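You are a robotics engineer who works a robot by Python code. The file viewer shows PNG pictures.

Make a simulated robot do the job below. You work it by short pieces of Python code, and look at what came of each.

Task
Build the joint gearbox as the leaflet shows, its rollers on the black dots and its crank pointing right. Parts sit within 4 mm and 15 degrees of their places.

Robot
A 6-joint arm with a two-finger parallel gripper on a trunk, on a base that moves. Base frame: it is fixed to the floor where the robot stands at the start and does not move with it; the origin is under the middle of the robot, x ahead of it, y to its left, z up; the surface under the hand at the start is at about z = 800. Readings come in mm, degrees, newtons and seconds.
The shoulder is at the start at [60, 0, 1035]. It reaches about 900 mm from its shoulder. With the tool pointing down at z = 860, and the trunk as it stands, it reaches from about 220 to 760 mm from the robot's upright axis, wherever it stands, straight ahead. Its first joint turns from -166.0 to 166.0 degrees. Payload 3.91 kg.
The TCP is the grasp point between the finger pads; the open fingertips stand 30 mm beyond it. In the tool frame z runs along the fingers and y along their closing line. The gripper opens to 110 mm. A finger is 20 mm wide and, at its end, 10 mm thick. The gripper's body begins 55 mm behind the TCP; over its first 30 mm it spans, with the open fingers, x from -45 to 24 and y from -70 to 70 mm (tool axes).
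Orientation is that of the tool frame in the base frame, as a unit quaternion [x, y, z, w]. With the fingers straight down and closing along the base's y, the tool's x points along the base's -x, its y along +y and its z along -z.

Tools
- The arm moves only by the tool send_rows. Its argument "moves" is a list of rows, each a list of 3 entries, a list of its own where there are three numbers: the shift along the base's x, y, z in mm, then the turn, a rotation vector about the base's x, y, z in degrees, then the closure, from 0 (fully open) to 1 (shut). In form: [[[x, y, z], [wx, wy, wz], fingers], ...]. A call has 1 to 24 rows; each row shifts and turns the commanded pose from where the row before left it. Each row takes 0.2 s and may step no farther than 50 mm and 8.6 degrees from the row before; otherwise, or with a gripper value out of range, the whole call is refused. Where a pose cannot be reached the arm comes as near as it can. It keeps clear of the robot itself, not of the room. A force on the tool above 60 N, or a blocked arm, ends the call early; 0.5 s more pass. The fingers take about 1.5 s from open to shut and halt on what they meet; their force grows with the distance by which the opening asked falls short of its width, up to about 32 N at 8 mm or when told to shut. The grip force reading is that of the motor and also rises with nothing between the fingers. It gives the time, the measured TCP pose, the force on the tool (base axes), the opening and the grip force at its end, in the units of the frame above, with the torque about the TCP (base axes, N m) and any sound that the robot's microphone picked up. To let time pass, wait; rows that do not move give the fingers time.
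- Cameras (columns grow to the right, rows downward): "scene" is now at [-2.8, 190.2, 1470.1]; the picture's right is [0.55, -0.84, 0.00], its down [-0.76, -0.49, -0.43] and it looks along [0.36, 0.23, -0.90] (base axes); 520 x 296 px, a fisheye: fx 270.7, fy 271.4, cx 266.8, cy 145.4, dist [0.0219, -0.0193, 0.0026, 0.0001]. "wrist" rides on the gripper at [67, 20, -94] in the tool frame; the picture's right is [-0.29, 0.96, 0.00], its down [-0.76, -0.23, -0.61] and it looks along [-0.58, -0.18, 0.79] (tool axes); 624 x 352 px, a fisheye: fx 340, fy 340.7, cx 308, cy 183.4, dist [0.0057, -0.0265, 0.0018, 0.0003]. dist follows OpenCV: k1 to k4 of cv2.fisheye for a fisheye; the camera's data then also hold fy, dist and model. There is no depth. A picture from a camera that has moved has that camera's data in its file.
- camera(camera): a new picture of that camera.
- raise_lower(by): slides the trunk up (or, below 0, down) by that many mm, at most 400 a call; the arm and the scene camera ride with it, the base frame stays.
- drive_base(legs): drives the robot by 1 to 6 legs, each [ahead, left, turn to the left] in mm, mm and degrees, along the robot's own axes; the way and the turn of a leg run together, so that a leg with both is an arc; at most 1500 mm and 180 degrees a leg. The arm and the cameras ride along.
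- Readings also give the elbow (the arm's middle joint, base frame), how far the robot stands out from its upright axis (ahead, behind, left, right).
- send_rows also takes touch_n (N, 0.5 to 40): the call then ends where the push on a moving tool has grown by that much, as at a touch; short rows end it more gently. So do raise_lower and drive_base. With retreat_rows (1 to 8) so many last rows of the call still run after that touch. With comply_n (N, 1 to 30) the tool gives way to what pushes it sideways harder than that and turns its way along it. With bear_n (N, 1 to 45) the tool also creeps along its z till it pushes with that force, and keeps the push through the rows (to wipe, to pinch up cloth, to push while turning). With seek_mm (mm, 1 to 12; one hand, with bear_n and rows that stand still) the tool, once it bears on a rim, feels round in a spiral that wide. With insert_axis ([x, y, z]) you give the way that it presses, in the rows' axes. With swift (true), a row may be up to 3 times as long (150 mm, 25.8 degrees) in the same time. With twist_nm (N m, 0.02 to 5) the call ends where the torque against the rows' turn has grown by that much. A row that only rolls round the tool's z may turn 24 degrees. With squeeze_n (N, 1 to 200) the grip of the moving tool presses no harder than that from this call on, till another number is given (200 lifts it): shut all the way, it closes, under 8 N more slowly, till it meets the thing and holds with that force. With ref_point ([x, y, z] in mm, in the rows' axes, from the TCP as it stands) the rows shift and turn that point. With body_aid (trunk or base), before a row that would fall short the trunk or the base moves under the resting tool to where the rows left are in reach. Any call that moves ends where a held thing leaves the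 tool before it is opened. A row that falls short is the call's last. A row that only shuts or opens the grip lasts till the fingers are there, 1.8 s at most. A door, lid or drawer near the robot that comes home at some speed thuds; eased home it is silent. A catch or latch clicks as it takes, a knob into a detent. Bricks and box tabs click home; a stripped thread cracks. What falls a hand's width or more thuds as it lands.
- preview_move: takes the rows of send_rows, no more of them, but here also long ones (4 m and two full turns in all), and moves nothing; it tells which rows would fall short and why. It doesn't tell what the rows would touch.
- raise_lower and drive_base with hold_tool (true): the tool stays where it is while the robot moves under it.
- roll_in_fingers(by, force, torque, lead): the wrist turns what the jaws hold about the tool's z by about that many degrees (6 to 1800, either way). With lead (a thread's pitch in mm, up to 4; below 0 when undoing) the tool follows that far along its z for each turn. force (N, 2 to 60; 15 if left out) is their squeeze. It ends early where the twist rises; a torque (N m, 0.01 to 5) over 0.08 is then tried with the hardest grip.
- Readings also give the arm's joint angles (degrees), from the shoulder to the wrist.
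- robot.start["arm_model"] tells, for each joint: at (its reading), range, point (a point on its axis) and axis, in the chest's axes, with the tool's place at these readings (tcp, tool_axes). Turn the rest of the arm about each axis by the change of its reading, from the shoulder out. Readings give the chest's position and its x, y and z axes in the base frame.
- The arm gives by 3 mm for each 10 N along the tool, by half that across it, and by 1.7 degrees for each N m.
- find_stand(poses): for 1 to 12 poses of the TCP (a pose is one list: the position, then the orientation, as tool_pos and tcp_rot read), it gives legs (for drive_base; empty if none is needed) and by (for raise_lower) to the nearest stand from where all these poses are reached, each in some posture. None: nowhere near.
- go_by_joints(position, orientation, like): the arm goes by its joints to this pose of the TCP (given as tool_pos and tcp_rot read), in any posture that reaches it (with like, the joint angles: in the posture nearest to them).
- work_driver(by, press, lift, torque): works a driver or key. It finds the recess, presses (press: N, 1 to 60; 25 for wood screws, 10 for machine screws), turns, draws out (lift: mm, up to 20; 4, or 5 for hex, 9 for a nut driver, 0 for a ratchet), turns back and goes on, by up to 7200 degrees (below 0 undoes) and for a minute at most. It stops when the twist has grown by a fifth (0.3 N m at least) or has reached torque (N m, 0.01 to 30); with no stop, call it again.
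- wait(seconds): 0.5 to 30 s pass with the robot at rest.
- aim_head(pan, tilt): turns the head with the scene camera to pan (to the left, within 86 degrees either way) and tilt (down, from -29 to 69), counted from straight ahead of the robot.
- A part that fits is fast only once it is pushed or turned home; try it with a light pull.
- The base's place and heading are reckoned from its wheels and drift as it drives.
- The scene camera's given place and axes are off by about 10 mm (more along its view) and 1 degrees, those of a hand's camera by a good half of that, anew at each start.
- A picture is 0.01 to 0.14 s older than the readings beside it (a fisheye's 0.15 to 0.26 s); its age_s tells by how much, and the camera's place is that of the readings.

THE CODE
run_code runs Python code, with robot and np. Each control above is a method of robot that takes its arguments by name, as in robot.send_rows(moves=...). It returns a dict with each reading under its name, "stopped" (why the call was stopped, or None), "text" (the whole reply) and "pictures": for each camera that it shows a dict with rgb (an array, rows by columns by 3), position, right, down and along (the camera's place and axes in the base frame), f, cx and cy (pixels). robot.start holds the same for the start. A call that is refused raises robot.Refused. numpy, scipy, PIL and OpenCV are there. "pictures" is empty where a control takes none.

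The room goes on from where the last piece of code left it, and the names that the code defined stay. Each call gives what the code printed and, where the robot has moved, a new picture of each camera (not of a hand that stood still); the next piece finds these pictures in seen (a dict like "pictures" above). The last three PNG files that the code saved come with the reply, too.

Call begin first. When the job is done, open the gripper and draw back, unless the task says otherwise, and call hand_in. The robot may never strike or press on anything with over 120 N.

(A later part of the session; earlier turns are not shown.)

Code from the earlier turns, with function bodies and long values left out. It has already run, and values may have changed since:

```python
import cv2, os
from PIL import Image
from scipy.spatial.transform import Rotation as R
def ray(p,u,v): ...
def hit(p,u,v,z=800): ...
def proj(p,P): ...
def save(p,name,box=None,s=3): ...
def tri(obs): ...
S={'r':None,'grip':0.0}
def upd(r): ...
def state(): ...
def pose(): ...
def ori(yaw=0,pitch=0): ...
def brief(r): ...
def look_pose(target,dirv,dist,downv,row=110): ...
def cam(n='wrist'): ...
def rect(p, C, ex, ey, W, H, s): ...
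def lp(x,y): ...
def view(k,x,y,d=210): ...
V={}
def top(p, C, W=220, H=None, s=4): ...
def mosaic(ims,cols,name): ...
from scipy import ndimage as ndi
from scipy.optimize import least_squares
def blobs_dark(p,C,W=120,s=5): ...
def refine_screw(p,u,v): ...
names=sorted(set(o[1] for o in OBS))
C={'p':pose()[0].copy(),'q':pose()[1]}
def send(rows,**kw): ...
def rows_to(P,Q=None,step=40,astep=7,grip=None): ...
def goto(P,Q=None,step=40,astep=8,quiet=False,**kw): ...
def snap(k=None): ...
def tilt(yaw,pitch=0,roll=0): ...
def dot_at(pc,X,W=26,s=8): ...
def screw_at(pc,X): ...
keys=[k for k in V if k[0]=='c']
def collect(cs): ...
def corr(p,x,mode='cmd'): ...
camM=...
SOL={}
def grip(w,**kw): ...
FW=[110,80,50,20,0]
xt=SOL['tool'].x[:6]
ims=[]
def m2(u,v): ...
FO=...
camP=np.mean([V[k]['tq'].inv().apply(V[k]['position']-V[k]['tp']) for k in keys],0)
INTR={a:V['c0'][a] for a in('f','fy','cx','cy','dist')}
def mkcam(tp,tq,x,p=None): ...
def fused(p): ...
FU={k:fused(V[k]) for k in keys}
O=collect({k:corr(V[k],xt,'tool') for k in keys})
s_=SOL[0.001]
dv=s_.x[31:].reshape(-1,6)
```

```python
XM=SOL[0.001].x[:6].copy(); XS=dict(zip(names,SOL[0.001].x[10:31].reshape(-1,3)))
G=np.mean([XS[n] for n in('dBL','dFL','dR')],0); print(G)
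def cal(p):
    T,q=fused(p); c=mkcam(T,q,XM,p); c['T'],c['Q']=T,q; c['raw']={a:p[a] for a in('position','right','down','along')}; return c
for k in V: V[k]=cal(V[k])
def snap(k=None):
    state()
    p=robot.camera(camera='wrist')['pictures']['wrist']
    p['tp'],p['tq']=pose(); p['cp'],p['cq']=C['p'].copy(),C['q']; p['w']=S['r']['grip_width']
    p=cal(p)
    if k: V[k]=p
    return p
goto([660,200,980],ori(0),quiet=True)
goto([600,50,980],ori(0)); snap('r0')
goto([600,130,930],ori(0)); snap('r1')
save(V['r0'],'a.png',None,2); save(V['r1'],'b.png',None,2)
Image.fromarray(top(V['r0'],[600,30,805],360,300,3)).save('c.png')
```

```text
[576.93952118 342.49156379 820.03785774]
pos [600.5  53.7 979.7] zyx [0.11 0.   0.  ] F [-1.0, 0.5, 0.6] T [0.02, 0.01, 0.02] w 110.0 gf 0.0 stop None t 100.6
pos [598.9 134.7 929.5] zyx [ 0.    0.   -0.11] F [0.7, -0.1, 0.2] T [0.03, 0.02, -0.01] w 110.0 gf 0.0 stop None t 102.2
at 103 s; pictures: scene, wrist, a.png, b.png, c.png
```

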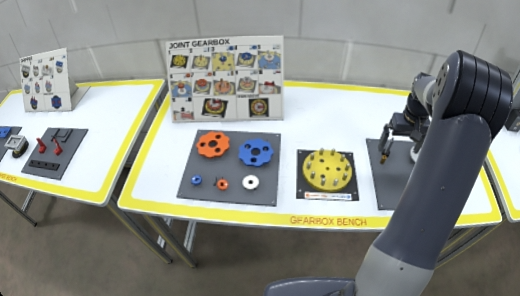

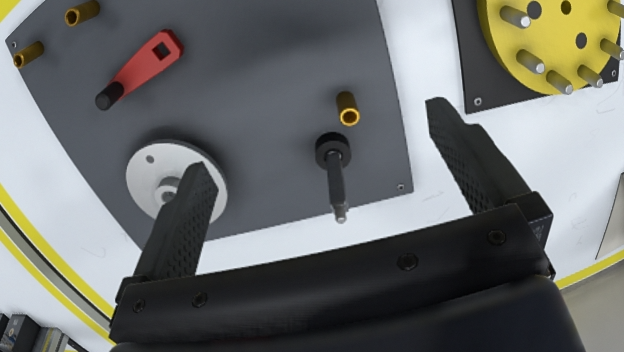

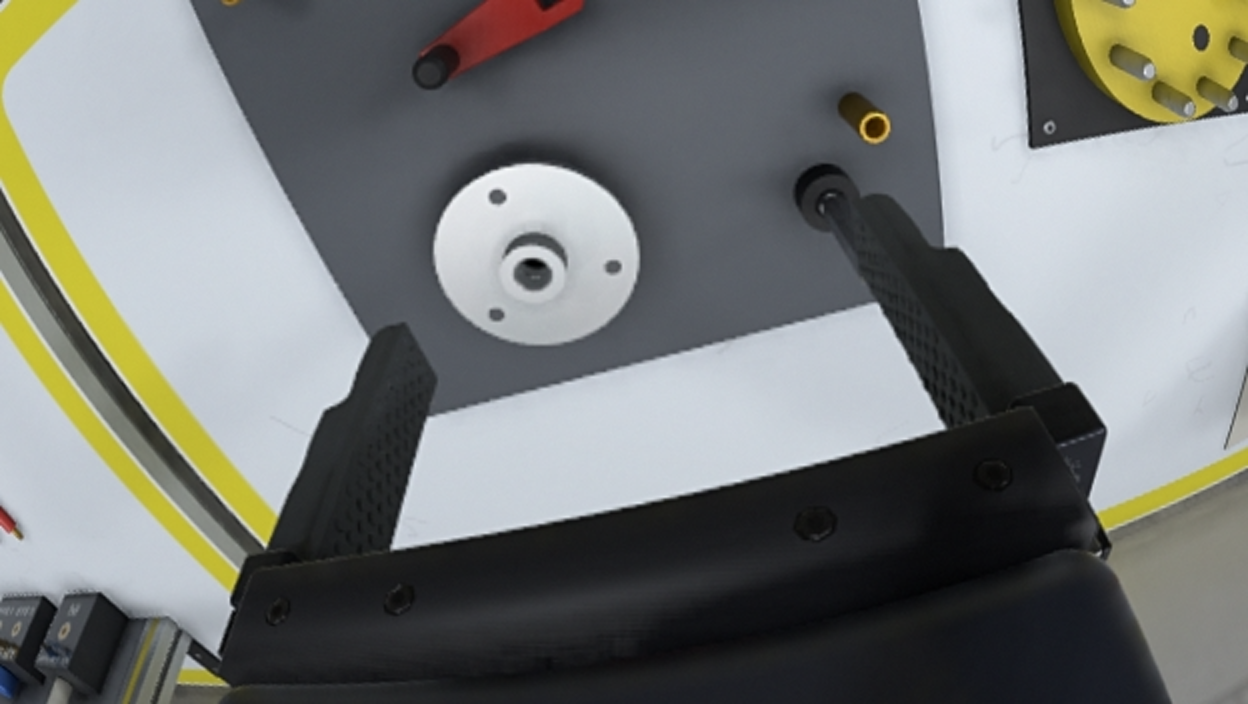

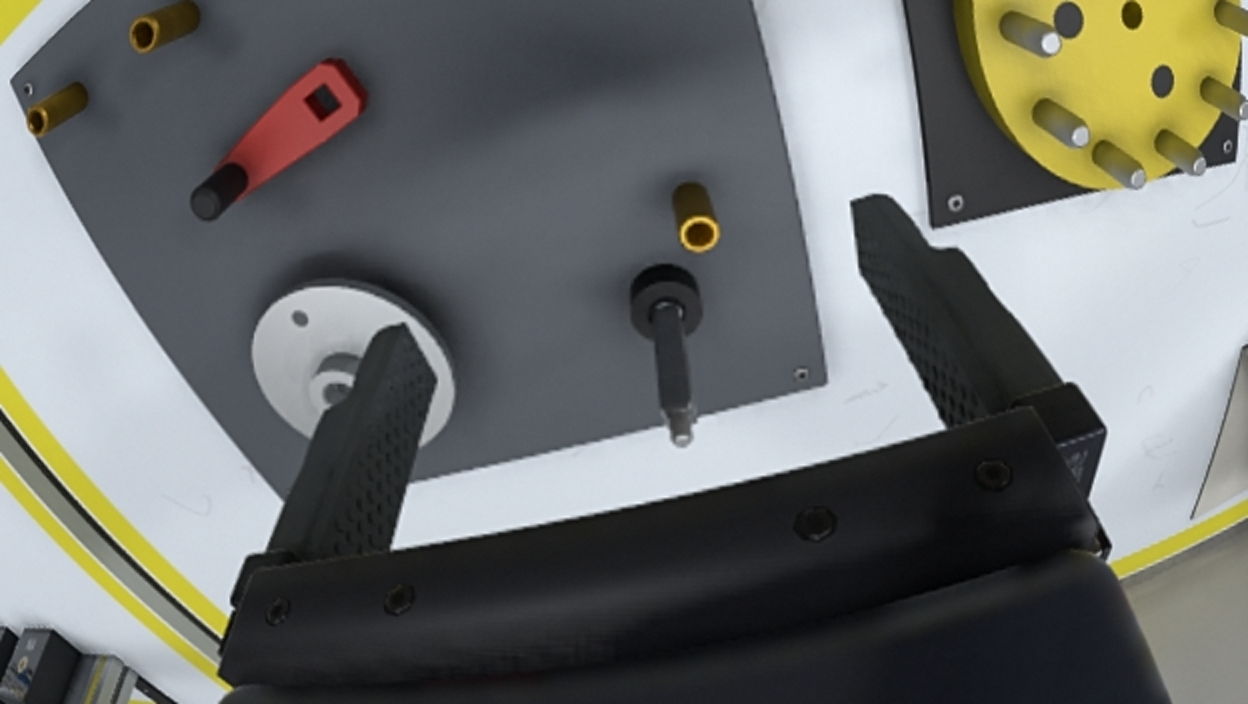

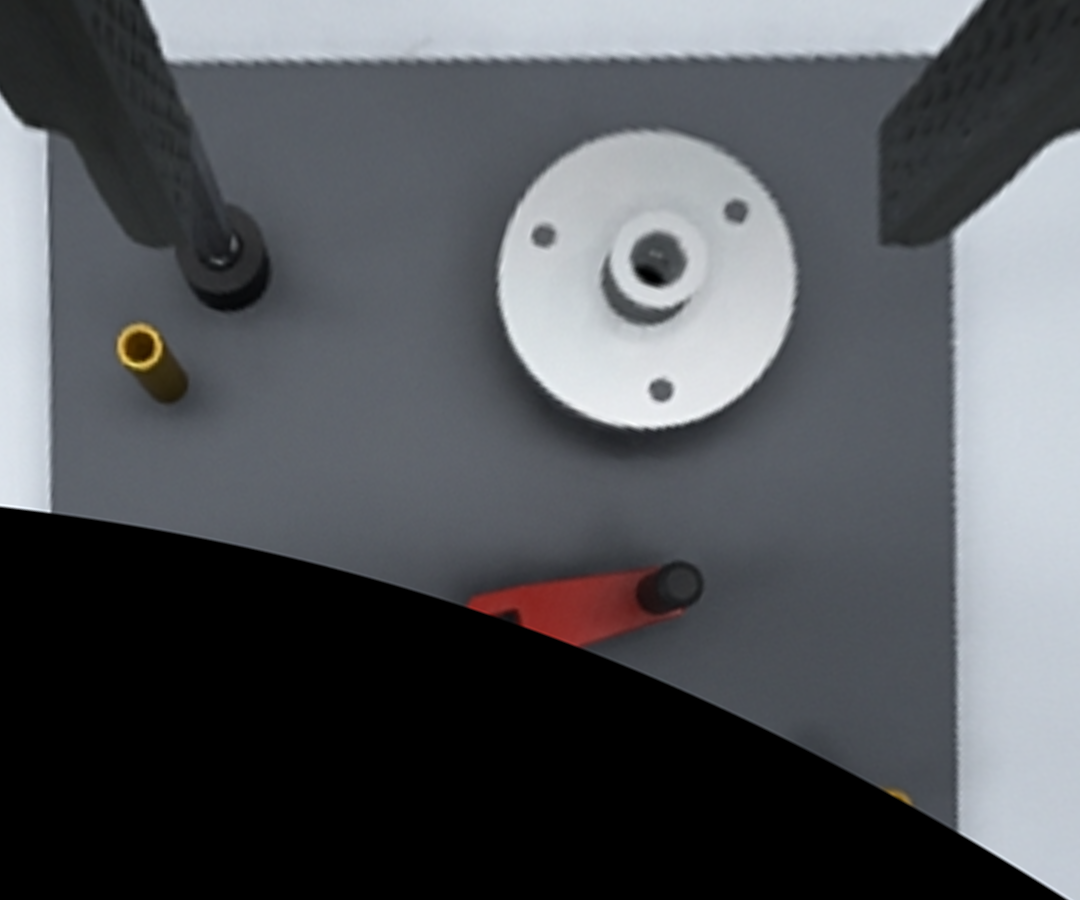

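```python
print('tip',tri([(V['r1'],340.5,219),(V['f110'],42.5,93)]))
print('roller',tri([(V['r1'],349,115.7),(V['r0'],437,63)]))
print('plate hub',hit(V['r0'],266,136,850),hit(V['r0'],266,136,840))
save(V['f110'],'c.png',(0,0,160,130),6)
goto([590,130,930],ori(0,15)); snap('s0')
goto([610,135,895],ori(0,35)); snap('s1')
save(V['s0'],'a.png',(200,20,460,240),4); save(V['s1'],'b.png',(200,0,460,240),4)
```

```text
tip (array([659.2629451 , 133.84422609, 890.08139193]), [[-0.0, 0.0], [0.0, -0.0]])
roller (array([621.67610118, 153.99553158, 834.98095675]), [[-0.0, -0.0], [0.0, 0.0]])
plate hub [639.55722653   4.11484803 850.        ] [644.66623414   1.17898254 840.        ]
pos [590.  133.1 929.6] zyx [  0.1  -15.06   0.1 ] F [0.2, -0.3, 0.8] T [0.0, 0.0, -0.03] w 110.0 gf 0.0 stop None t 103.4
pos [609.2 138.8 896.2] zyx [  0.27 -34.91  -0.08] F [-0.8, 0.0, 0.1] T [0.01, 0.03, 0.01] w 110.0 gf 0.0 stop None t 105.0
at 106 s; pictures: scene, wrist, c.png, a.png, b.png
```

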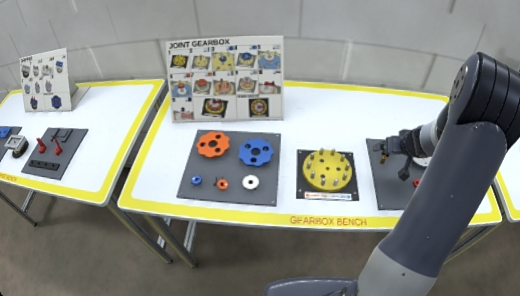

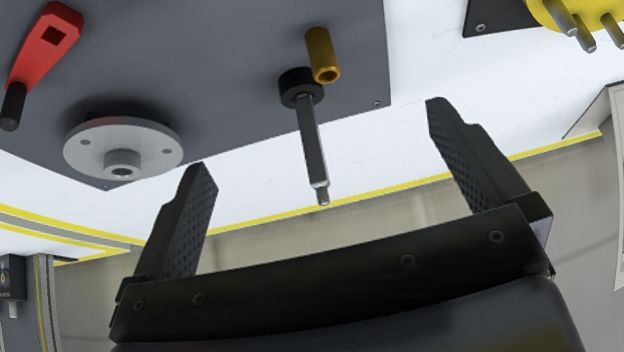

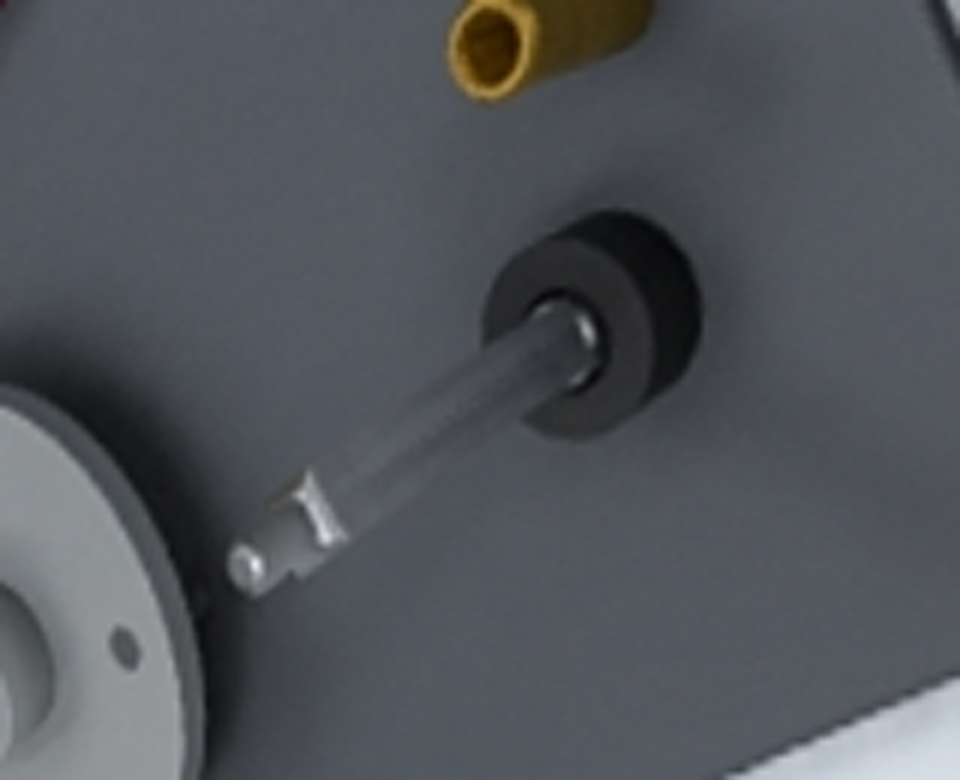

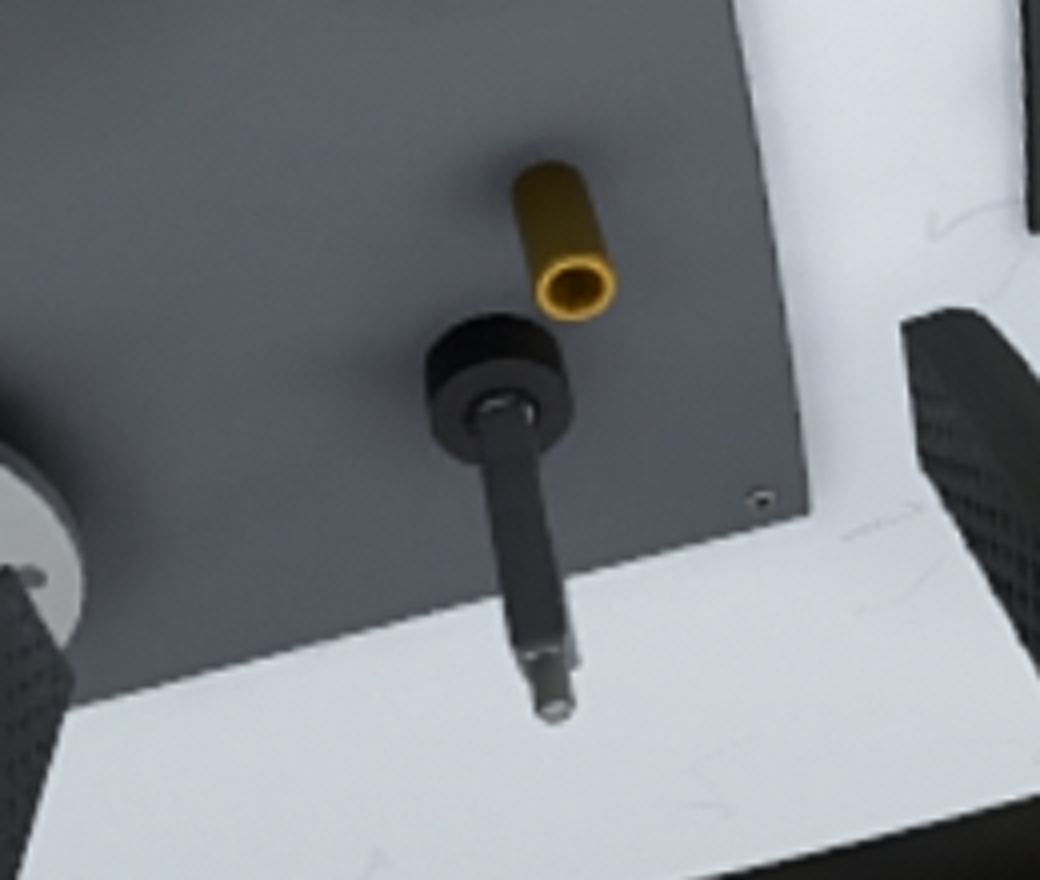

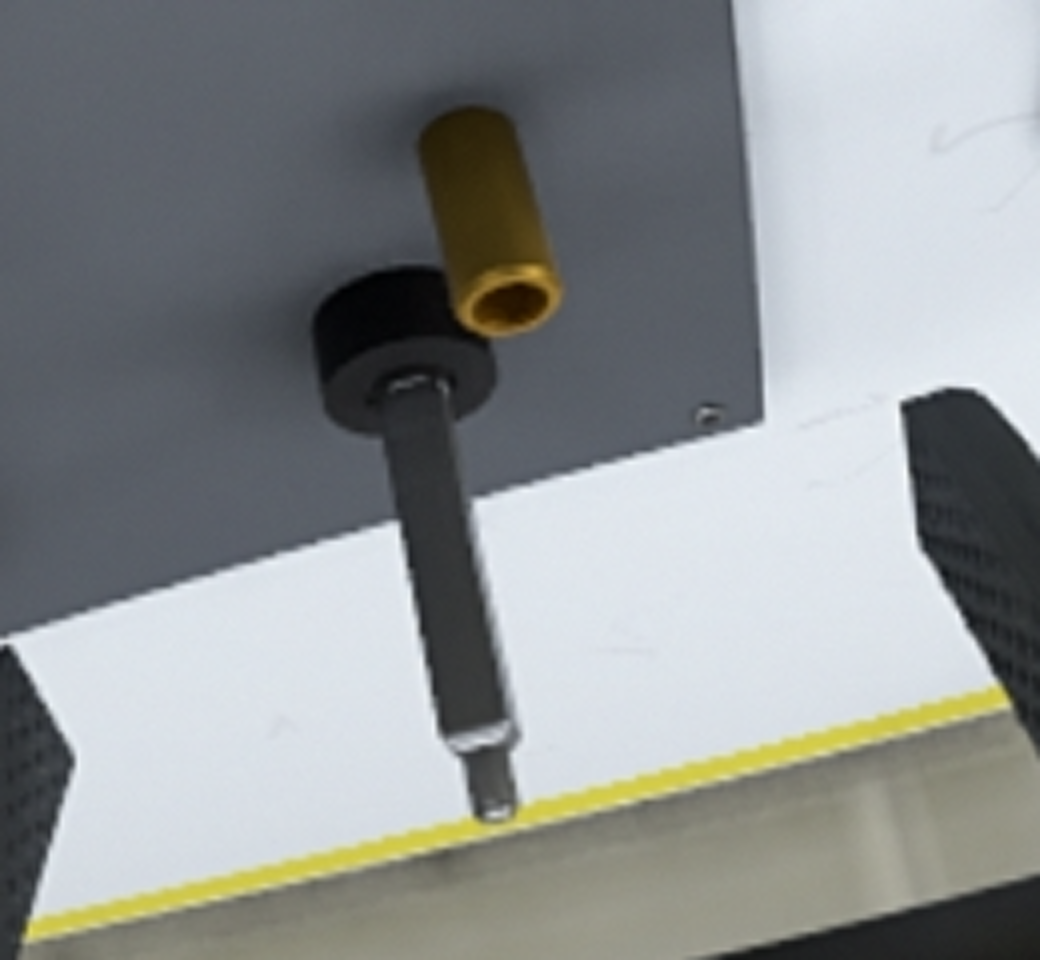

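```python
def side(p,Cc,W,H,s,az=None):
    d=np.array(Cc,float)-p['position']; d[2]=0; d/=np.linalg.norm(d)
    if az is not None: d=np.array([np.cos(np.radians(az)),np.sin(np.radians(az)),0])
    ex=np.array([d[1],-d[0],0])
    return rect(p,Cc,ex,[0,0,-1],W,H,s)
def grid(im,W,H,s,step=10):
    im=im.copy()
    for x in np.arange(-(W//2//step)*step,W/2+.1,step):
        u=int((x+W/2)*s); cv2.line(im,(u,0),(u,8),(255,0,0),1); cv2.line(im,(u,im.shape[0]-9),(u,im.shape[0]),(255,0,0),1)
        for y in np.arange(-(H//2//step)*step,H/2+.1,step):
            v=int((y+H/2)*s); cv2.circle(im,(u,v),1,(0,255,0) if x==0 or y==0 else (255,0,0),-1)
    return im
def gam(im,g=0.6): return (255*(im/255.)**g).astype(np.uint8)
SH=np.array([659.3,133.8,890])
goto([600,135,960],ori(0,10),quiet=True)
goto([SH[0]+15,SH[1],945],ori(0,-20)); snap('s2')
goto([SH[0],SH[1],940],ori(90,0)); snap('s3')
ims=[grid(gam(side(V[k],[SH[0],SH[1],850],40,100,8)),40,100,8) for k in('s0','s1','f110','s3')]
mosaic(ims,4,'a.png')
ims=[grid(gam(top(V[k],[SH[0],SH[1],879],30,30,14)),30,30,14,5) for k in('s2','s3','r1')]
mosaic(ims,3,'b.png')
```

```text
pos [674.9 135.6 944.8] zyx [1.200e-01 2.028e+01 2.000e-02] F [-0.1, -0.1, -0.5] T [0.03, -0.02, 0.05] w 110.0 gf 0.0 stop None t 108.1
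pos [658.8 135.5 940.7] zyx [9.008e+01 2.400e-01 8.000e-02] F [-0.3, 0.1, 0.3] T [-0.02, 0.01, 0.0] w 110.0 gf 0.0 stop None t 111.4
at 112 s; pictures: scene, wrist, a.png, b.png
```

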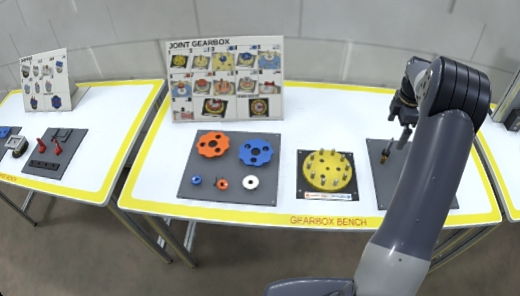

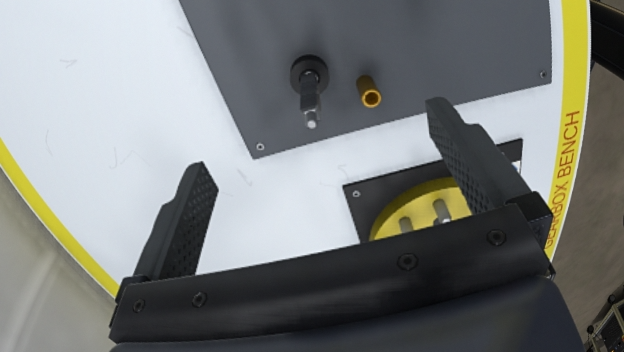

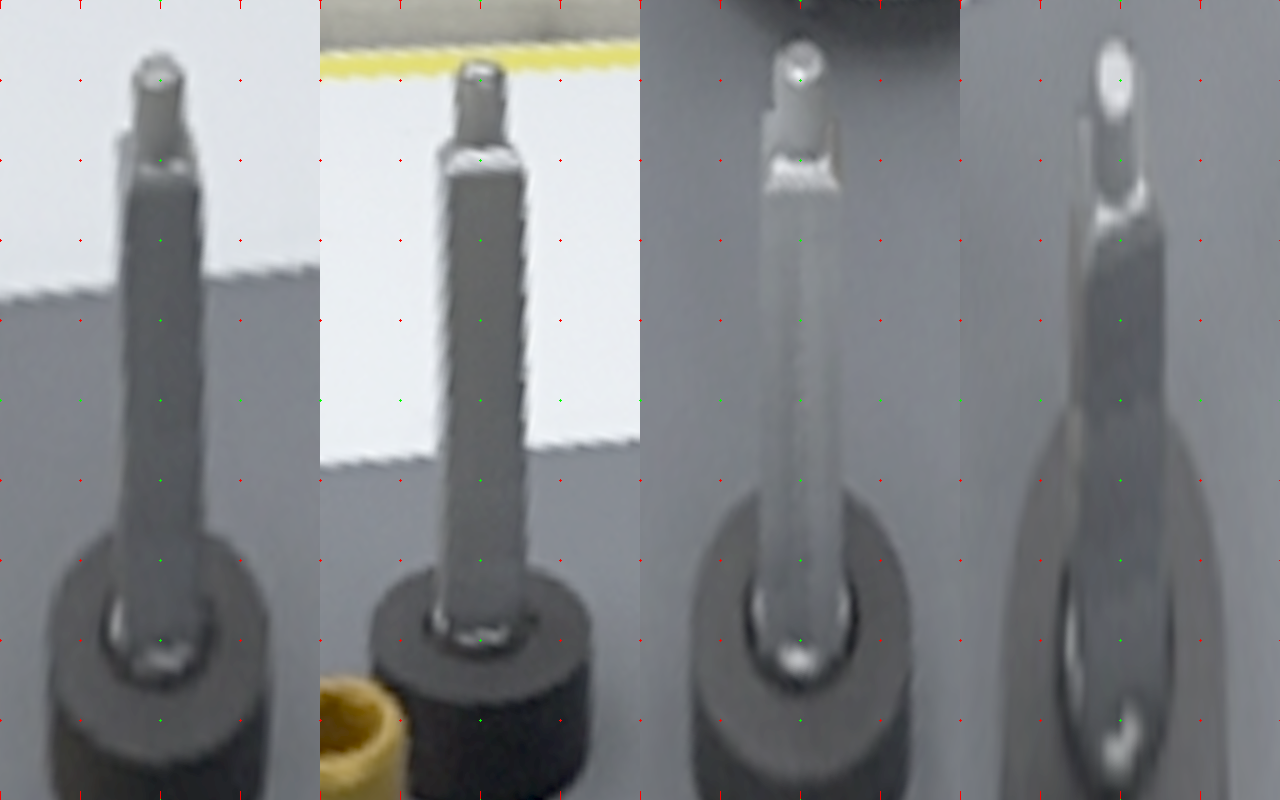

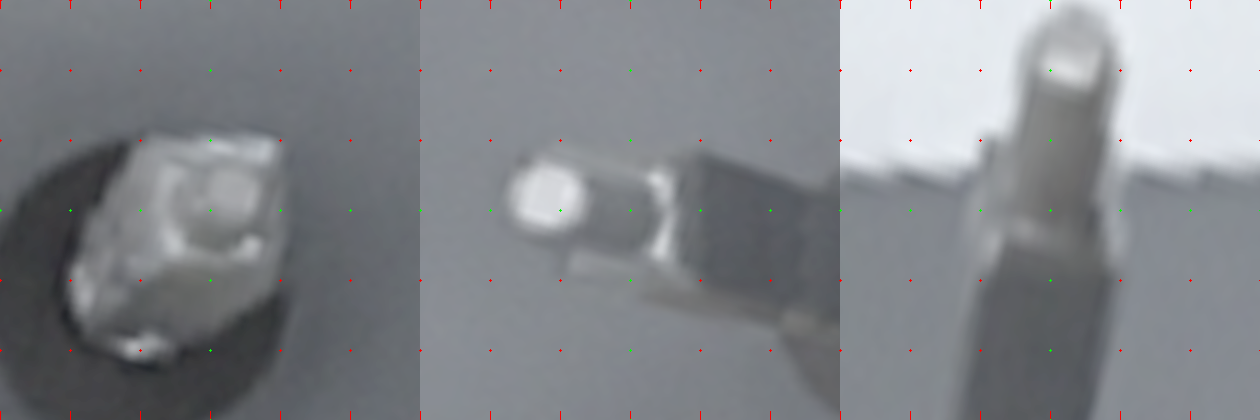

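```python
goto([620,250,980],ori(0),quiet=True)
goto([500,590,930],ori(0)); snap('l0')
goto([500,690,930],ori(0)); snap('l1')
goto([640,690,930],ori(0,-10)); snap('l2')
goto([640,570,930],ori(0,-10)); snap('l3')
mosaic([V[k]['rgb'] for k in('l0','l1','l2','l3')],2,'a.png')
Image.fromarray(top(V['l0'],[520,640,820],260,120,5)).save('b.png')
mosaic([top(V['l2'],[645,705,820],150,150,4),top(V['l3'],[630,570,820],150,150,4)],2,'c.png')
```

```text
pos [498.1 592.9 930.3] zyx [ 0.34  0.   -0.23] F [0.4, -0.5, -1.0] T [0.03, -0.03, -0.01] w 110.0 gf 0.1 stop None t 118.2
pos [496.5 693.5 930.9] zyx [ 0.34 -0.11 -0.34] F [0.1, -0.8, 0.2] T [0.02, -0.01, -0.01] w 110.0 gf 0.1 stop None t 119.8
pos [637.9 692.7 930.4] zyx [ 0.21 10.21 -0.21] F [-0.4, 0.1, 1.0] T [0.01, -0.01, 0.05] w 110.0 gf 0.1 stop None t 121.5
pos [638.9 573.1 929.3] zyx [ 0.11  9.98 -0.11] F [-0.1, 0.7, -0.5] T [-0.02, 0.02, 0.05] w 110.0 gf 0.1 stop None t 123.2
at 124 s; pictures: scene, wrist, a.png, b.png, c.png
```

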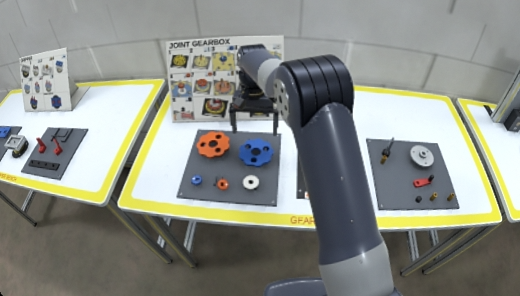

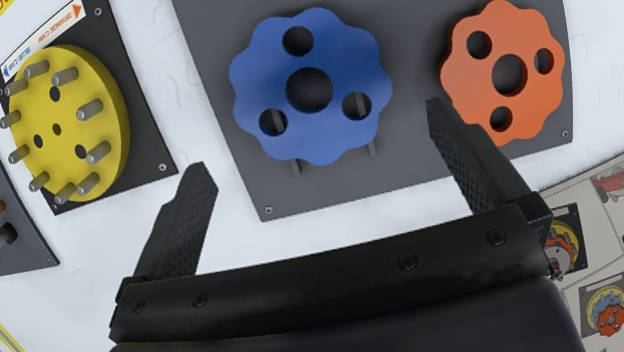

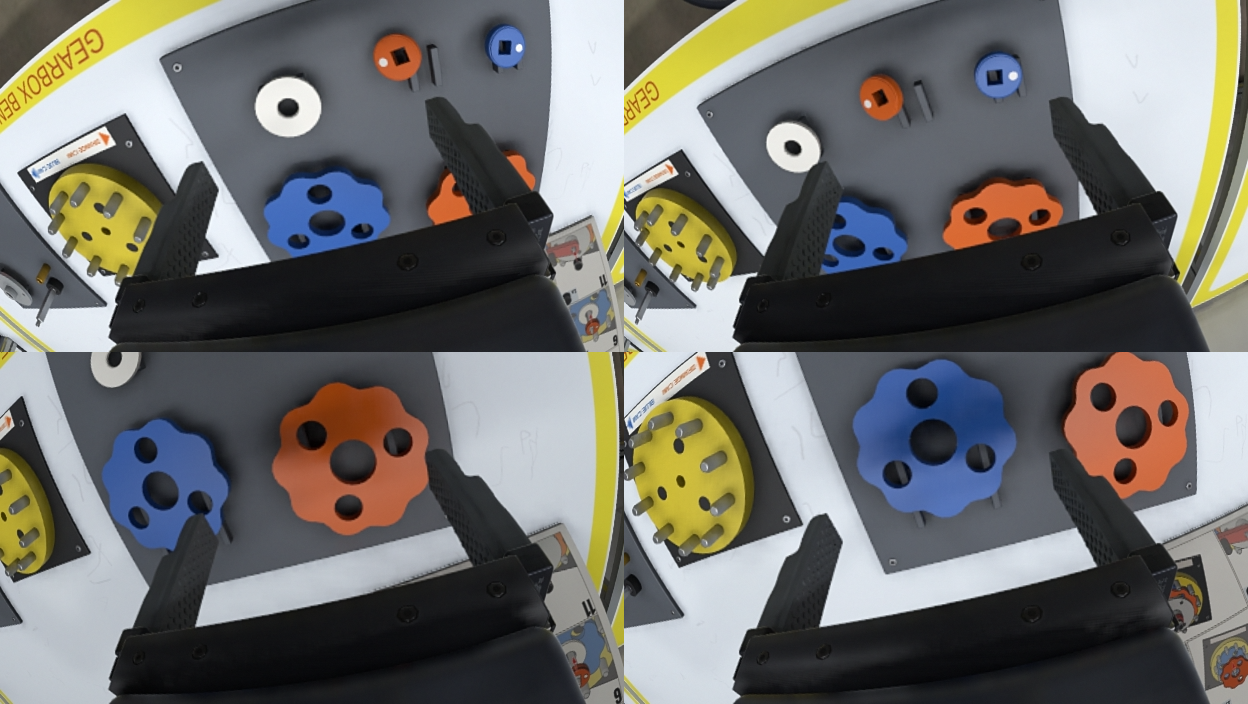

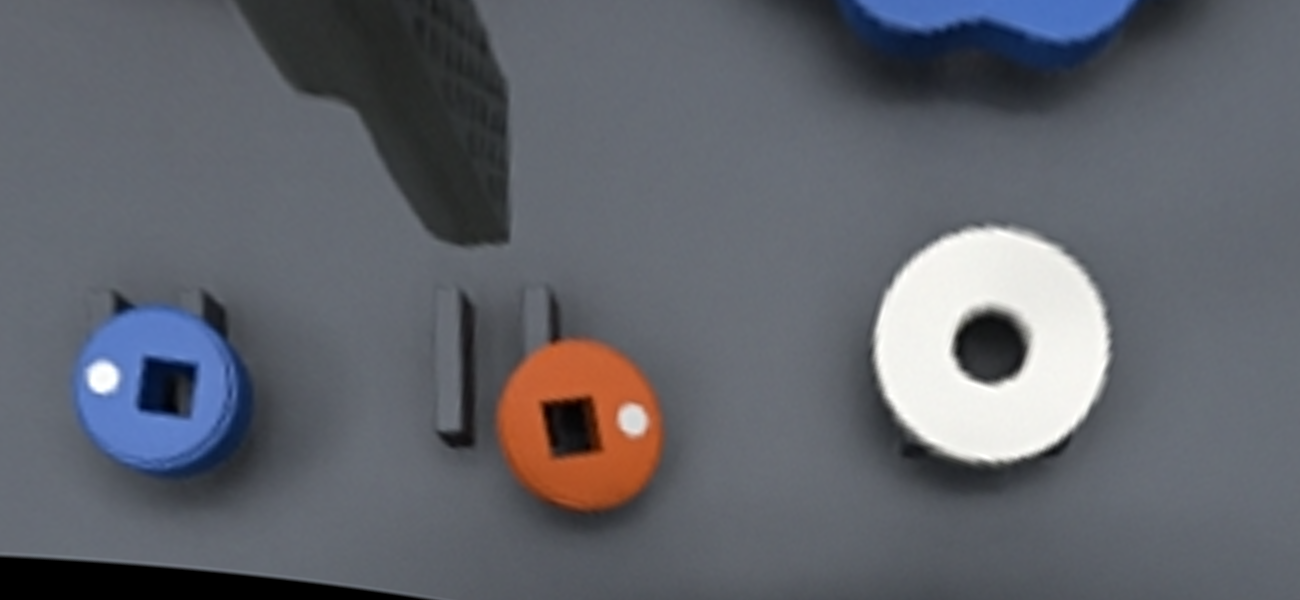

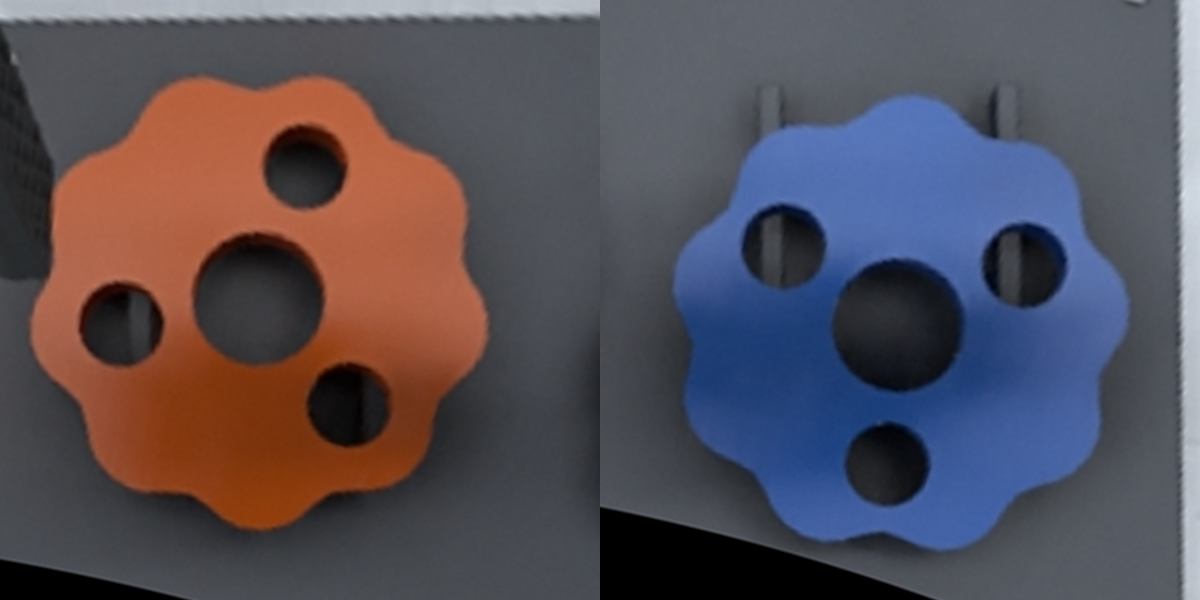

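```python
print('blue dot',tri([(V['l0'],519,48),(V['l1'],1013-624,76)]))
print('orange dot',tri([(V['l0'],383,62.5),(V['l1'],866.5-624,103.5)]))
print('washer',tri([(V['l0'],288,107.5),(V['l1'],793-624,148)]))
print('bdisc',tri([(V['l2'],160.5,490.5-352),(V['l3'],933-624,441.5-352)]),tri([(V['l0'],327,223),(V['l3'],933-624,441.5-352)]))
print('odisc',tri([(V['l2'],353,461.5-352),(V['l3'],1133.5-624,427-352)]))
print('mat screw',tri([(V['l0'],177,67.5),(V['l1'],709.5-624,114.5)]))
# pin
ims=[]
for k,a in(('c10',90),('c10',-90),('c4',-90),('c14',-18)):
    Pn=G+[62*np.cos(np.radians(a)),62*np.sin(np.radians(a)),15]
    ims.append(grid(gam(side(V[k],Pn,30,50,10)),30,50,10,5))
mosaic(ims,4,'a.png')
mosaic([grid(top(V['c9'],G+[0,0,dz],160,160,4),160,160,4) for dz in(0,28)],2,'b.png')
```

```text
blue dot (array([502.07086331, 745.44075822, 826.7973032 ]), [[-0.0, -0.1], [0.0, 0.1]])
orange dot (array([495.40863557, 643.22423845, 821.4891908 ]), [[-0.2, -0.5], [0.2, 0.5]])
washer (array([509.7041539 , 572.53763012, 822.65416335]), [[0.0, 0.1], [-0.0, -0.1]])
bdisc (array([621.76003432, 571.38540528, 826.60031301]), [[0.1, 0.2], [-0.1, -0.2]]) (array([621.95705869, 570.89615785, 826.09992141]), [[0.5, -0.1], [-0.6, 0.1]])
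odisc (array([643.43886244, 715.57263618, 826.37696927]), [[0.2, 0.7], [-0.2, -0.7]])
mat screw (array([457.72679734, 504.35377624, 810.69562013]), [[-0.0, -0.1], [0.0, 0.0]])
at 124 s; pictures: a.png, b.png
```

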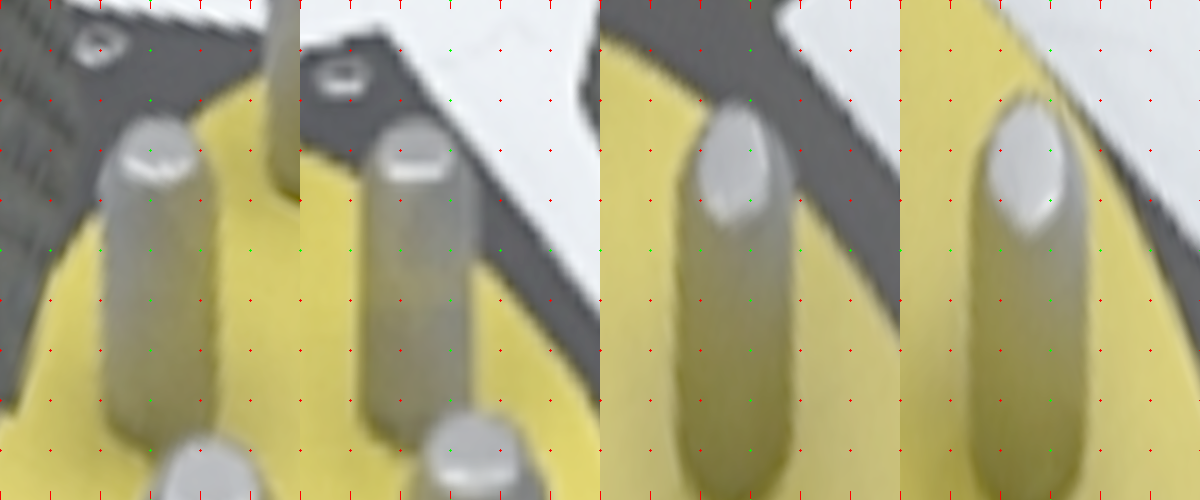

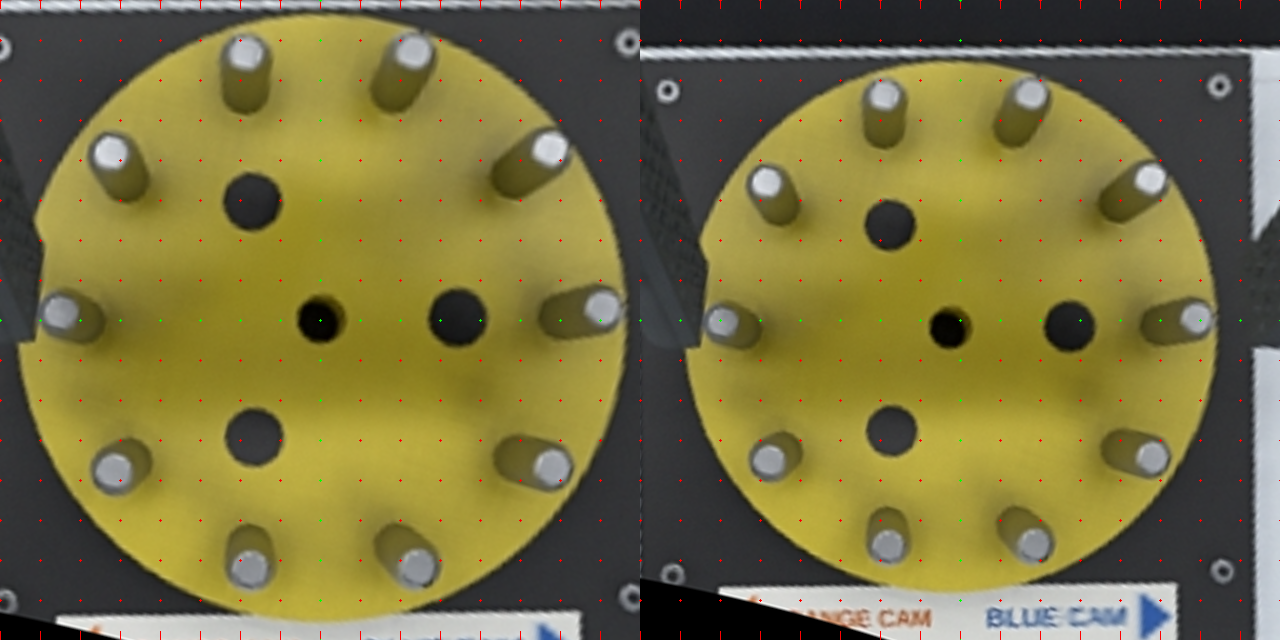

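```python
def cmask(im,col):
    f=ndi.gaussian_filter(im.astype(float),(1,1,0)); r_,g_,b_=f[...,0],f[...,1],f[...,2]
    if col=='blue': v=(b_-r_)/(b_+r_+20); return v>0.2
    if col=='orange': v=(r_-b_)/(b_+r_+20); return v>0.18
def px2w(Cc,W,H,s,u,v): return np.stack([Cc[0]-((np.array(v)+.5)/s-H/2),Cc[1]-((np.array(u)+.5)/s-W/2)],-1)
def fitcirc(P):
    A=np.c_[2*P,np.ones(len(P))]; x=np.linalg.lstsq(A,(P**2).sum(1),rcond=None)[0]; return x[:2],np.sqrt(x[2]+x[:2]@x[:2])
def disc_outline(p,Cc,col,s=6):
    im=top(p,Cc,140,140,s); m=cmask(im,col); lab,n=ndi.label(m); i=np.argmax(np.bincount(lab.ravel())[1:])+1; m=lab==i
    cs,h=cv2.findContours(m.astype(np.uint8),cv2.RETR_CCOMP,cv2.CHAIN_APPROX_NONE)
    cs=sorted(cs,key=len,reverse=True)[:5]
    return [px2w(Cc,140,140,s,c[:,0,0],c[:,0,1]) for c in cs],im
for k,Cc,col in(('l3',[621.8,571.2,826.4],'blue'),('l2',[643.4,715.6,826.4],'orange')):
    cs,im=disc_outline(V[k],Cc,col)
    c,r_=fitcirc(cs[0]); d=cs[0]-c; rr=np.hypot(*d.T); th=np.arctan2(d[:,1],d[:,0])
    A=np.c_[np.ones(len(th)),np.cos(9*th),np.sin(9*th),np.cos(18*th),np.sin(18*th)]; x=np.linalg.lstsq(A,rr,rcond=None)[0]
    print(col,c.round(2),'r',x.round(2),'min/max',np.percentile(rr,[2,98]).round(1),'lobe ang',np.degrees(np.arctan2(x[2],x[1]))/9)
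    for h in cs[1:]:
        c2,r2=fitcirc(h); print('  hole',c2.round(1),round(2*r2,1),np.linalg.norm(c2-c).round(1),np.degrees(np.arctan2(*(c2-c)[::-1])).round(1))
    ws=[]
    for a in np.arange(0,21,2.5):
        a0=np.arctan2(x[2],x[1])/9+np.radians(a); u=np.array([np.cos(a0),np.sin(a0)]); v=np.array([-u[1],u[0]])
        ww=[]
        for off in(0,10,20,30,35):
            sel=abs(d@v-off)<10; ww.append(round((d[sel]@u).max()-(d[sel]@u).min(),1))
        print('   ',a,ww)
```

```text
blue [622.14 571.1 ] r [ 5.386e+01  2.000e+00 -1.730e+00 -4.000e-02  2.500e-01] min/max [50.8 56.3] lobe ang -4.536937671697668
  hole [621.6 571.7] 28.7 0.8 129.3
  hole [587.7 574.3] 17.4 34.6 174.6
  hole [640.3 598.9] 17.6 33.2 56.8
  hole [635.9 540.8] 16.1 33.2 -65.6
    0.0 [np.float64(110.2), np.float64(110.6), np.float64(107.0), np.float64(100.0), np.float64(96.6)]
    2.5 [np.float64(110.7), np.float64(109.7), np.float64(105.0), np.float64(100.6), np.float64(98.1)]
    5.0 [np.float64(111.2), np.float64(108.4), np.float64(103.3), np.float64(101.4), np.float64(99.5)]
    7.5 [np.float64(111.4), np.float64(108.2), np.float64(102.2), np.float64(102.1), np.float64(100.6)]
    10.0 [np.float64(111.5), np.float64(108.7), np.float64(102.4), np.float64(102.4), np.float64(100.1)]
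    12.5 [np.float64(111.4), np.float64(107.9), np.float64(102.6), np.float64(102.5), np.float64(100.0)]
    15.0 [np.float64(111.1), np.float64(108.8), np.float64(104.1), np.float64(101.5), np.float64(99.5)]
    17.5 [np.float64(110.5), np.float64(110.0), np.float64(105.7), np.float64(100.8), np.float64(98.3)]
    20.0 [np.float64(109.9), np.float64(110.8), np.float64(107.7), np.float64(100.3), np.float64(96.2)]
orange [643.25 715.28] r [ 5.41e+01 -2.68e+00 -2.50e-01 -2.70e-01 -3.00e-02] min/max [51.  56.7] lobe ang -19.41127388948615
  hole [641.8 715.4] 29.2 1.4 176.1
  hole [636.  748.3] 17.1 33.8 102.4
  hole [616.8 693.3] 17.2 34.4 -140.4
  hole [673.2 704.4] 16.3 31.9 -20.0
    0.0 [np.float64(110.6), np.float64(111.0), np.float64(107.5), np.float64(100.4), np.float64(96.8)]
    2.5 [np.float64(111.5), np.float64(110.3), np.float64(105.5), np.float64(101.0), np.float64(98.5)]
    5.0 [np.float64(112.1), np.float64(109.0), np.float64(103.7), np.float64(101.8), np.float64(99.8)]
    7.5 [np.float64(112.3), np.float64(108.9), np.float64(102.6), np.float64(102.5), np.float64(100.5)]
    10.0 [np.float64(112.3), np.float64(109.2), np.float64(102.7), np.float64(102.7), np.float64(100.7)]
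    12.5 [np.float64(112.2), np.float64(108.6), np.float64(102.7), np.float64(102.7), np.float64(100.6)]
    15.0 [np.float64(111.8), np.float64(109.4), np.float64(104.1), np.float64(102.0), np.float64(100.0)]
    17.5 [np.float64(111.2), np.float64(110.3), np.float64(105.7), np.float64(101.4), np.float64(98.8)]
    20.0 [np.float64(110.5), np.float64(111.0), np.float64(107.7), np.float64(100.8), np.float64(97.0)]
at 124 s; pictures: none, as the robot has not moved
```

```python
def fine(P,Q,n=2,tol=0.6):
    # go there, then correct by the fused reading
    goto(P,Q,quiet=True)
    for i in range(n+1):
        p=snap(); e=np.array(P,float)-p['T']; ew=(Q*p['Q'].inv()).as_rotvec(degrees=True)
        if np.linalg.norm(e)<tol or i==n: break
        send([[e.tolist(),(ew*0.6).tolist(),S['grip']]])
        C['p']=C['p']-e*0.8; C['q']=R.from_rotvec(-ew*0.5,degrees=True)*C['q']
    print('T',p['T'].round(2),'err',e.round(2),ew.round(2))
    return p
def rel(d,w=(0,0,0),step=40,astep=8,**kw):
    d=np.array(d,float);w=np.array(w,float)
    n=int(max(1,np.ceil(np.linalg.norm(d)/step),np.ceil(np.linalg.norm(w)/astep)))
    rows=[[(d/n).tolist(),(w/n).tolist(),S['grip']] for i in range(n)]
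    for i in range(0,n,24):
        r=send(rows[i:i+24],**kw)
        if r['stopped']: break
    return r
goto([620,500,980],ori(0),quiet=True)
grip(40)
goto([SH[0],SH[1],980],ori(0),quiet=True)
p=fine([SH[0],SH[1],930],ori(-1))
V['s4']=p
print(tri([(V['s1'],200+495/4,808/4),(V['f110'],42.5,93),(V['s3'],311,123.5),(V['r1'],340.5,219)]))
mosaic([grid(gam(side(p,[SH[0],SH[1],850],60,100,8)),60,100,8),grid(gam(top(p,[SH[0],SH[1],820],60,100,8)),60,100,8)],2,'a.png')
```

```text
T [659.   134.18 929.68] err [ 0.3  -0.38  0.32] [0.12 0.19 0.16]
(array([659.05274407, 133.82848452, 890.35709236]), [[-0.2, -0.6], [-0.4, -0.1], [-0.4, 0.6], [-0.1, 0.1]])
at 131 s; pictures: scene, wrist, a.png
```

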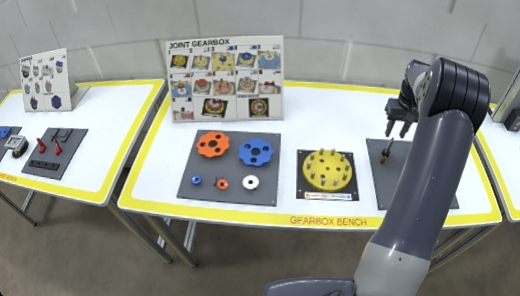

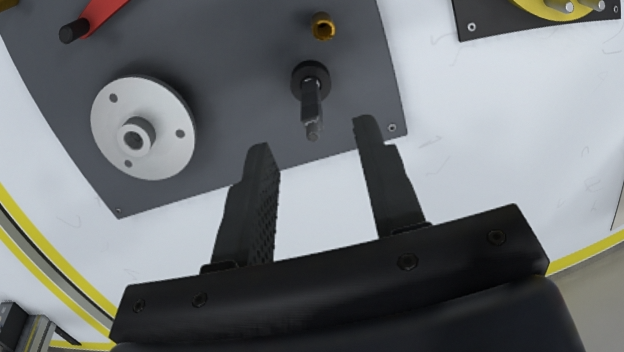

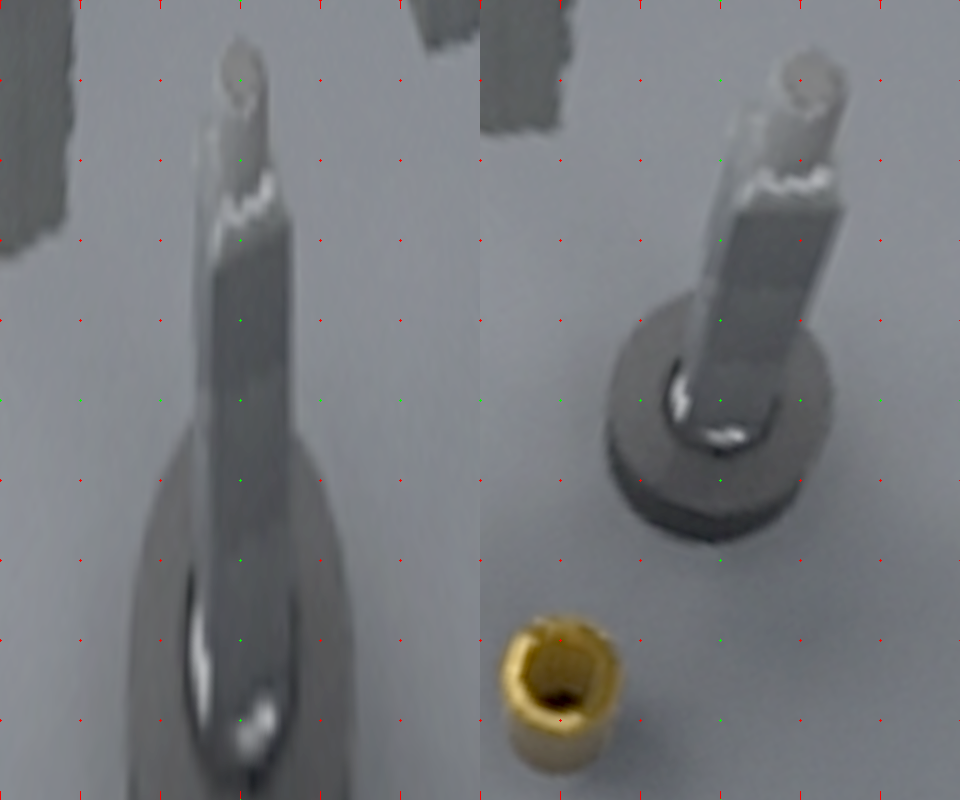

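```python
brief(rel([0,0,-50],step=15,touch_n=6))
p=fine([659.1,133.8,880],ori(0))
brief(grip(16))
brief(grip(0,squeeze_n=30))
brief(state()); p=snap('s5'); print(p['T'],S['r'].get('mean force'))
```

```text
pos [658.2 132.5 881.1] zyx [-1.15 -0.12 -0.11] F [0.8, -0.4, 0.6] T [-0.01, 0.0, -0.01] w 39.6 gf 0.0 stop None t 133.8
T [659.3  134.74 880.89] err [-0.2  -0.94 -0.89] [0.03 0.15 0.14]
pos [658.6 135.1 881.8] zyx [ 0.46 -0.11 -0.  ] F [0.2, -0.3, -0.4] T [0.01, 0.0, 0.01] w 15.5 gf 0.1 stop None t 137.2
pos [658.5 135.1 882. ] zyx [0.46 0.   0.  ] F [0.5, -0.4, -1.0] T [0.03, -0.01, 0.01] w 8.9 gf 32.0 stop None t 137.8
pos [658.5 135.1 882. ] zyx [0.46 0.   0.  ] F [-0.1, 0.2, -0.1] T [0.04, -0.01, -0.04] w 8.8 gf 32.1 stop None t 138.3
[658.67178381 135.09440851 881.01025955] [-0.33, 0.42, 0.07]
at 139 s; pictures: scene, wrist
```

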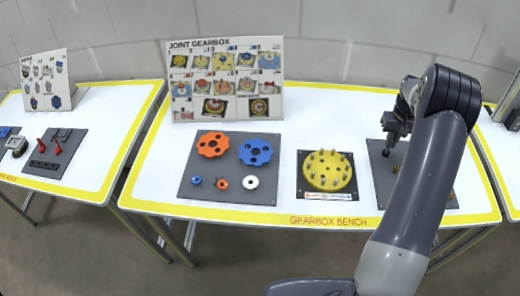

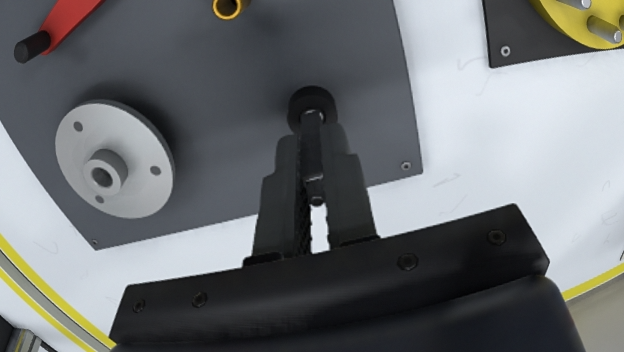

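```python
brief(rel([0,0,24],step=6,touch_n=10))
brief(rel([0,0,56],step=20))
p=snap('s6'); T=p['T']; print(T)
goto([620,240,960],ori(0)); p=snap('s7'); T=p['T']
save(p,'a.png',(270,60,360,220),6)
```

```text
pos [659.7 133.9 905.2] zyx [ 0.46 -0.11 -0.12] F [-0.9, 0.0, -0.4] T [-0.06, 0.0, -0.02] w 8.8 gf 31.8 stop None t 140.2
pos [658.2 134.2 963.5] zyx [ 0.46 -0.11 -0.12] F [0.0, 0.1, 0.1] T [-0.01, -0.02, -0.01] w 8.8 gf 31.3 stop None t 141.3
[658.61113003 134.36746518 962.783587  ]
pos [619.7 238.1 961.2] zyx [ 0.46 -0.11 -0.12] F [-0.6, 0.7, -0.4] T [-0.02, -0.01, -0.04] w 8.8 gf 32.0 stop None t 143.2
at 144 s; pictures: scene, wrist, a.png
```

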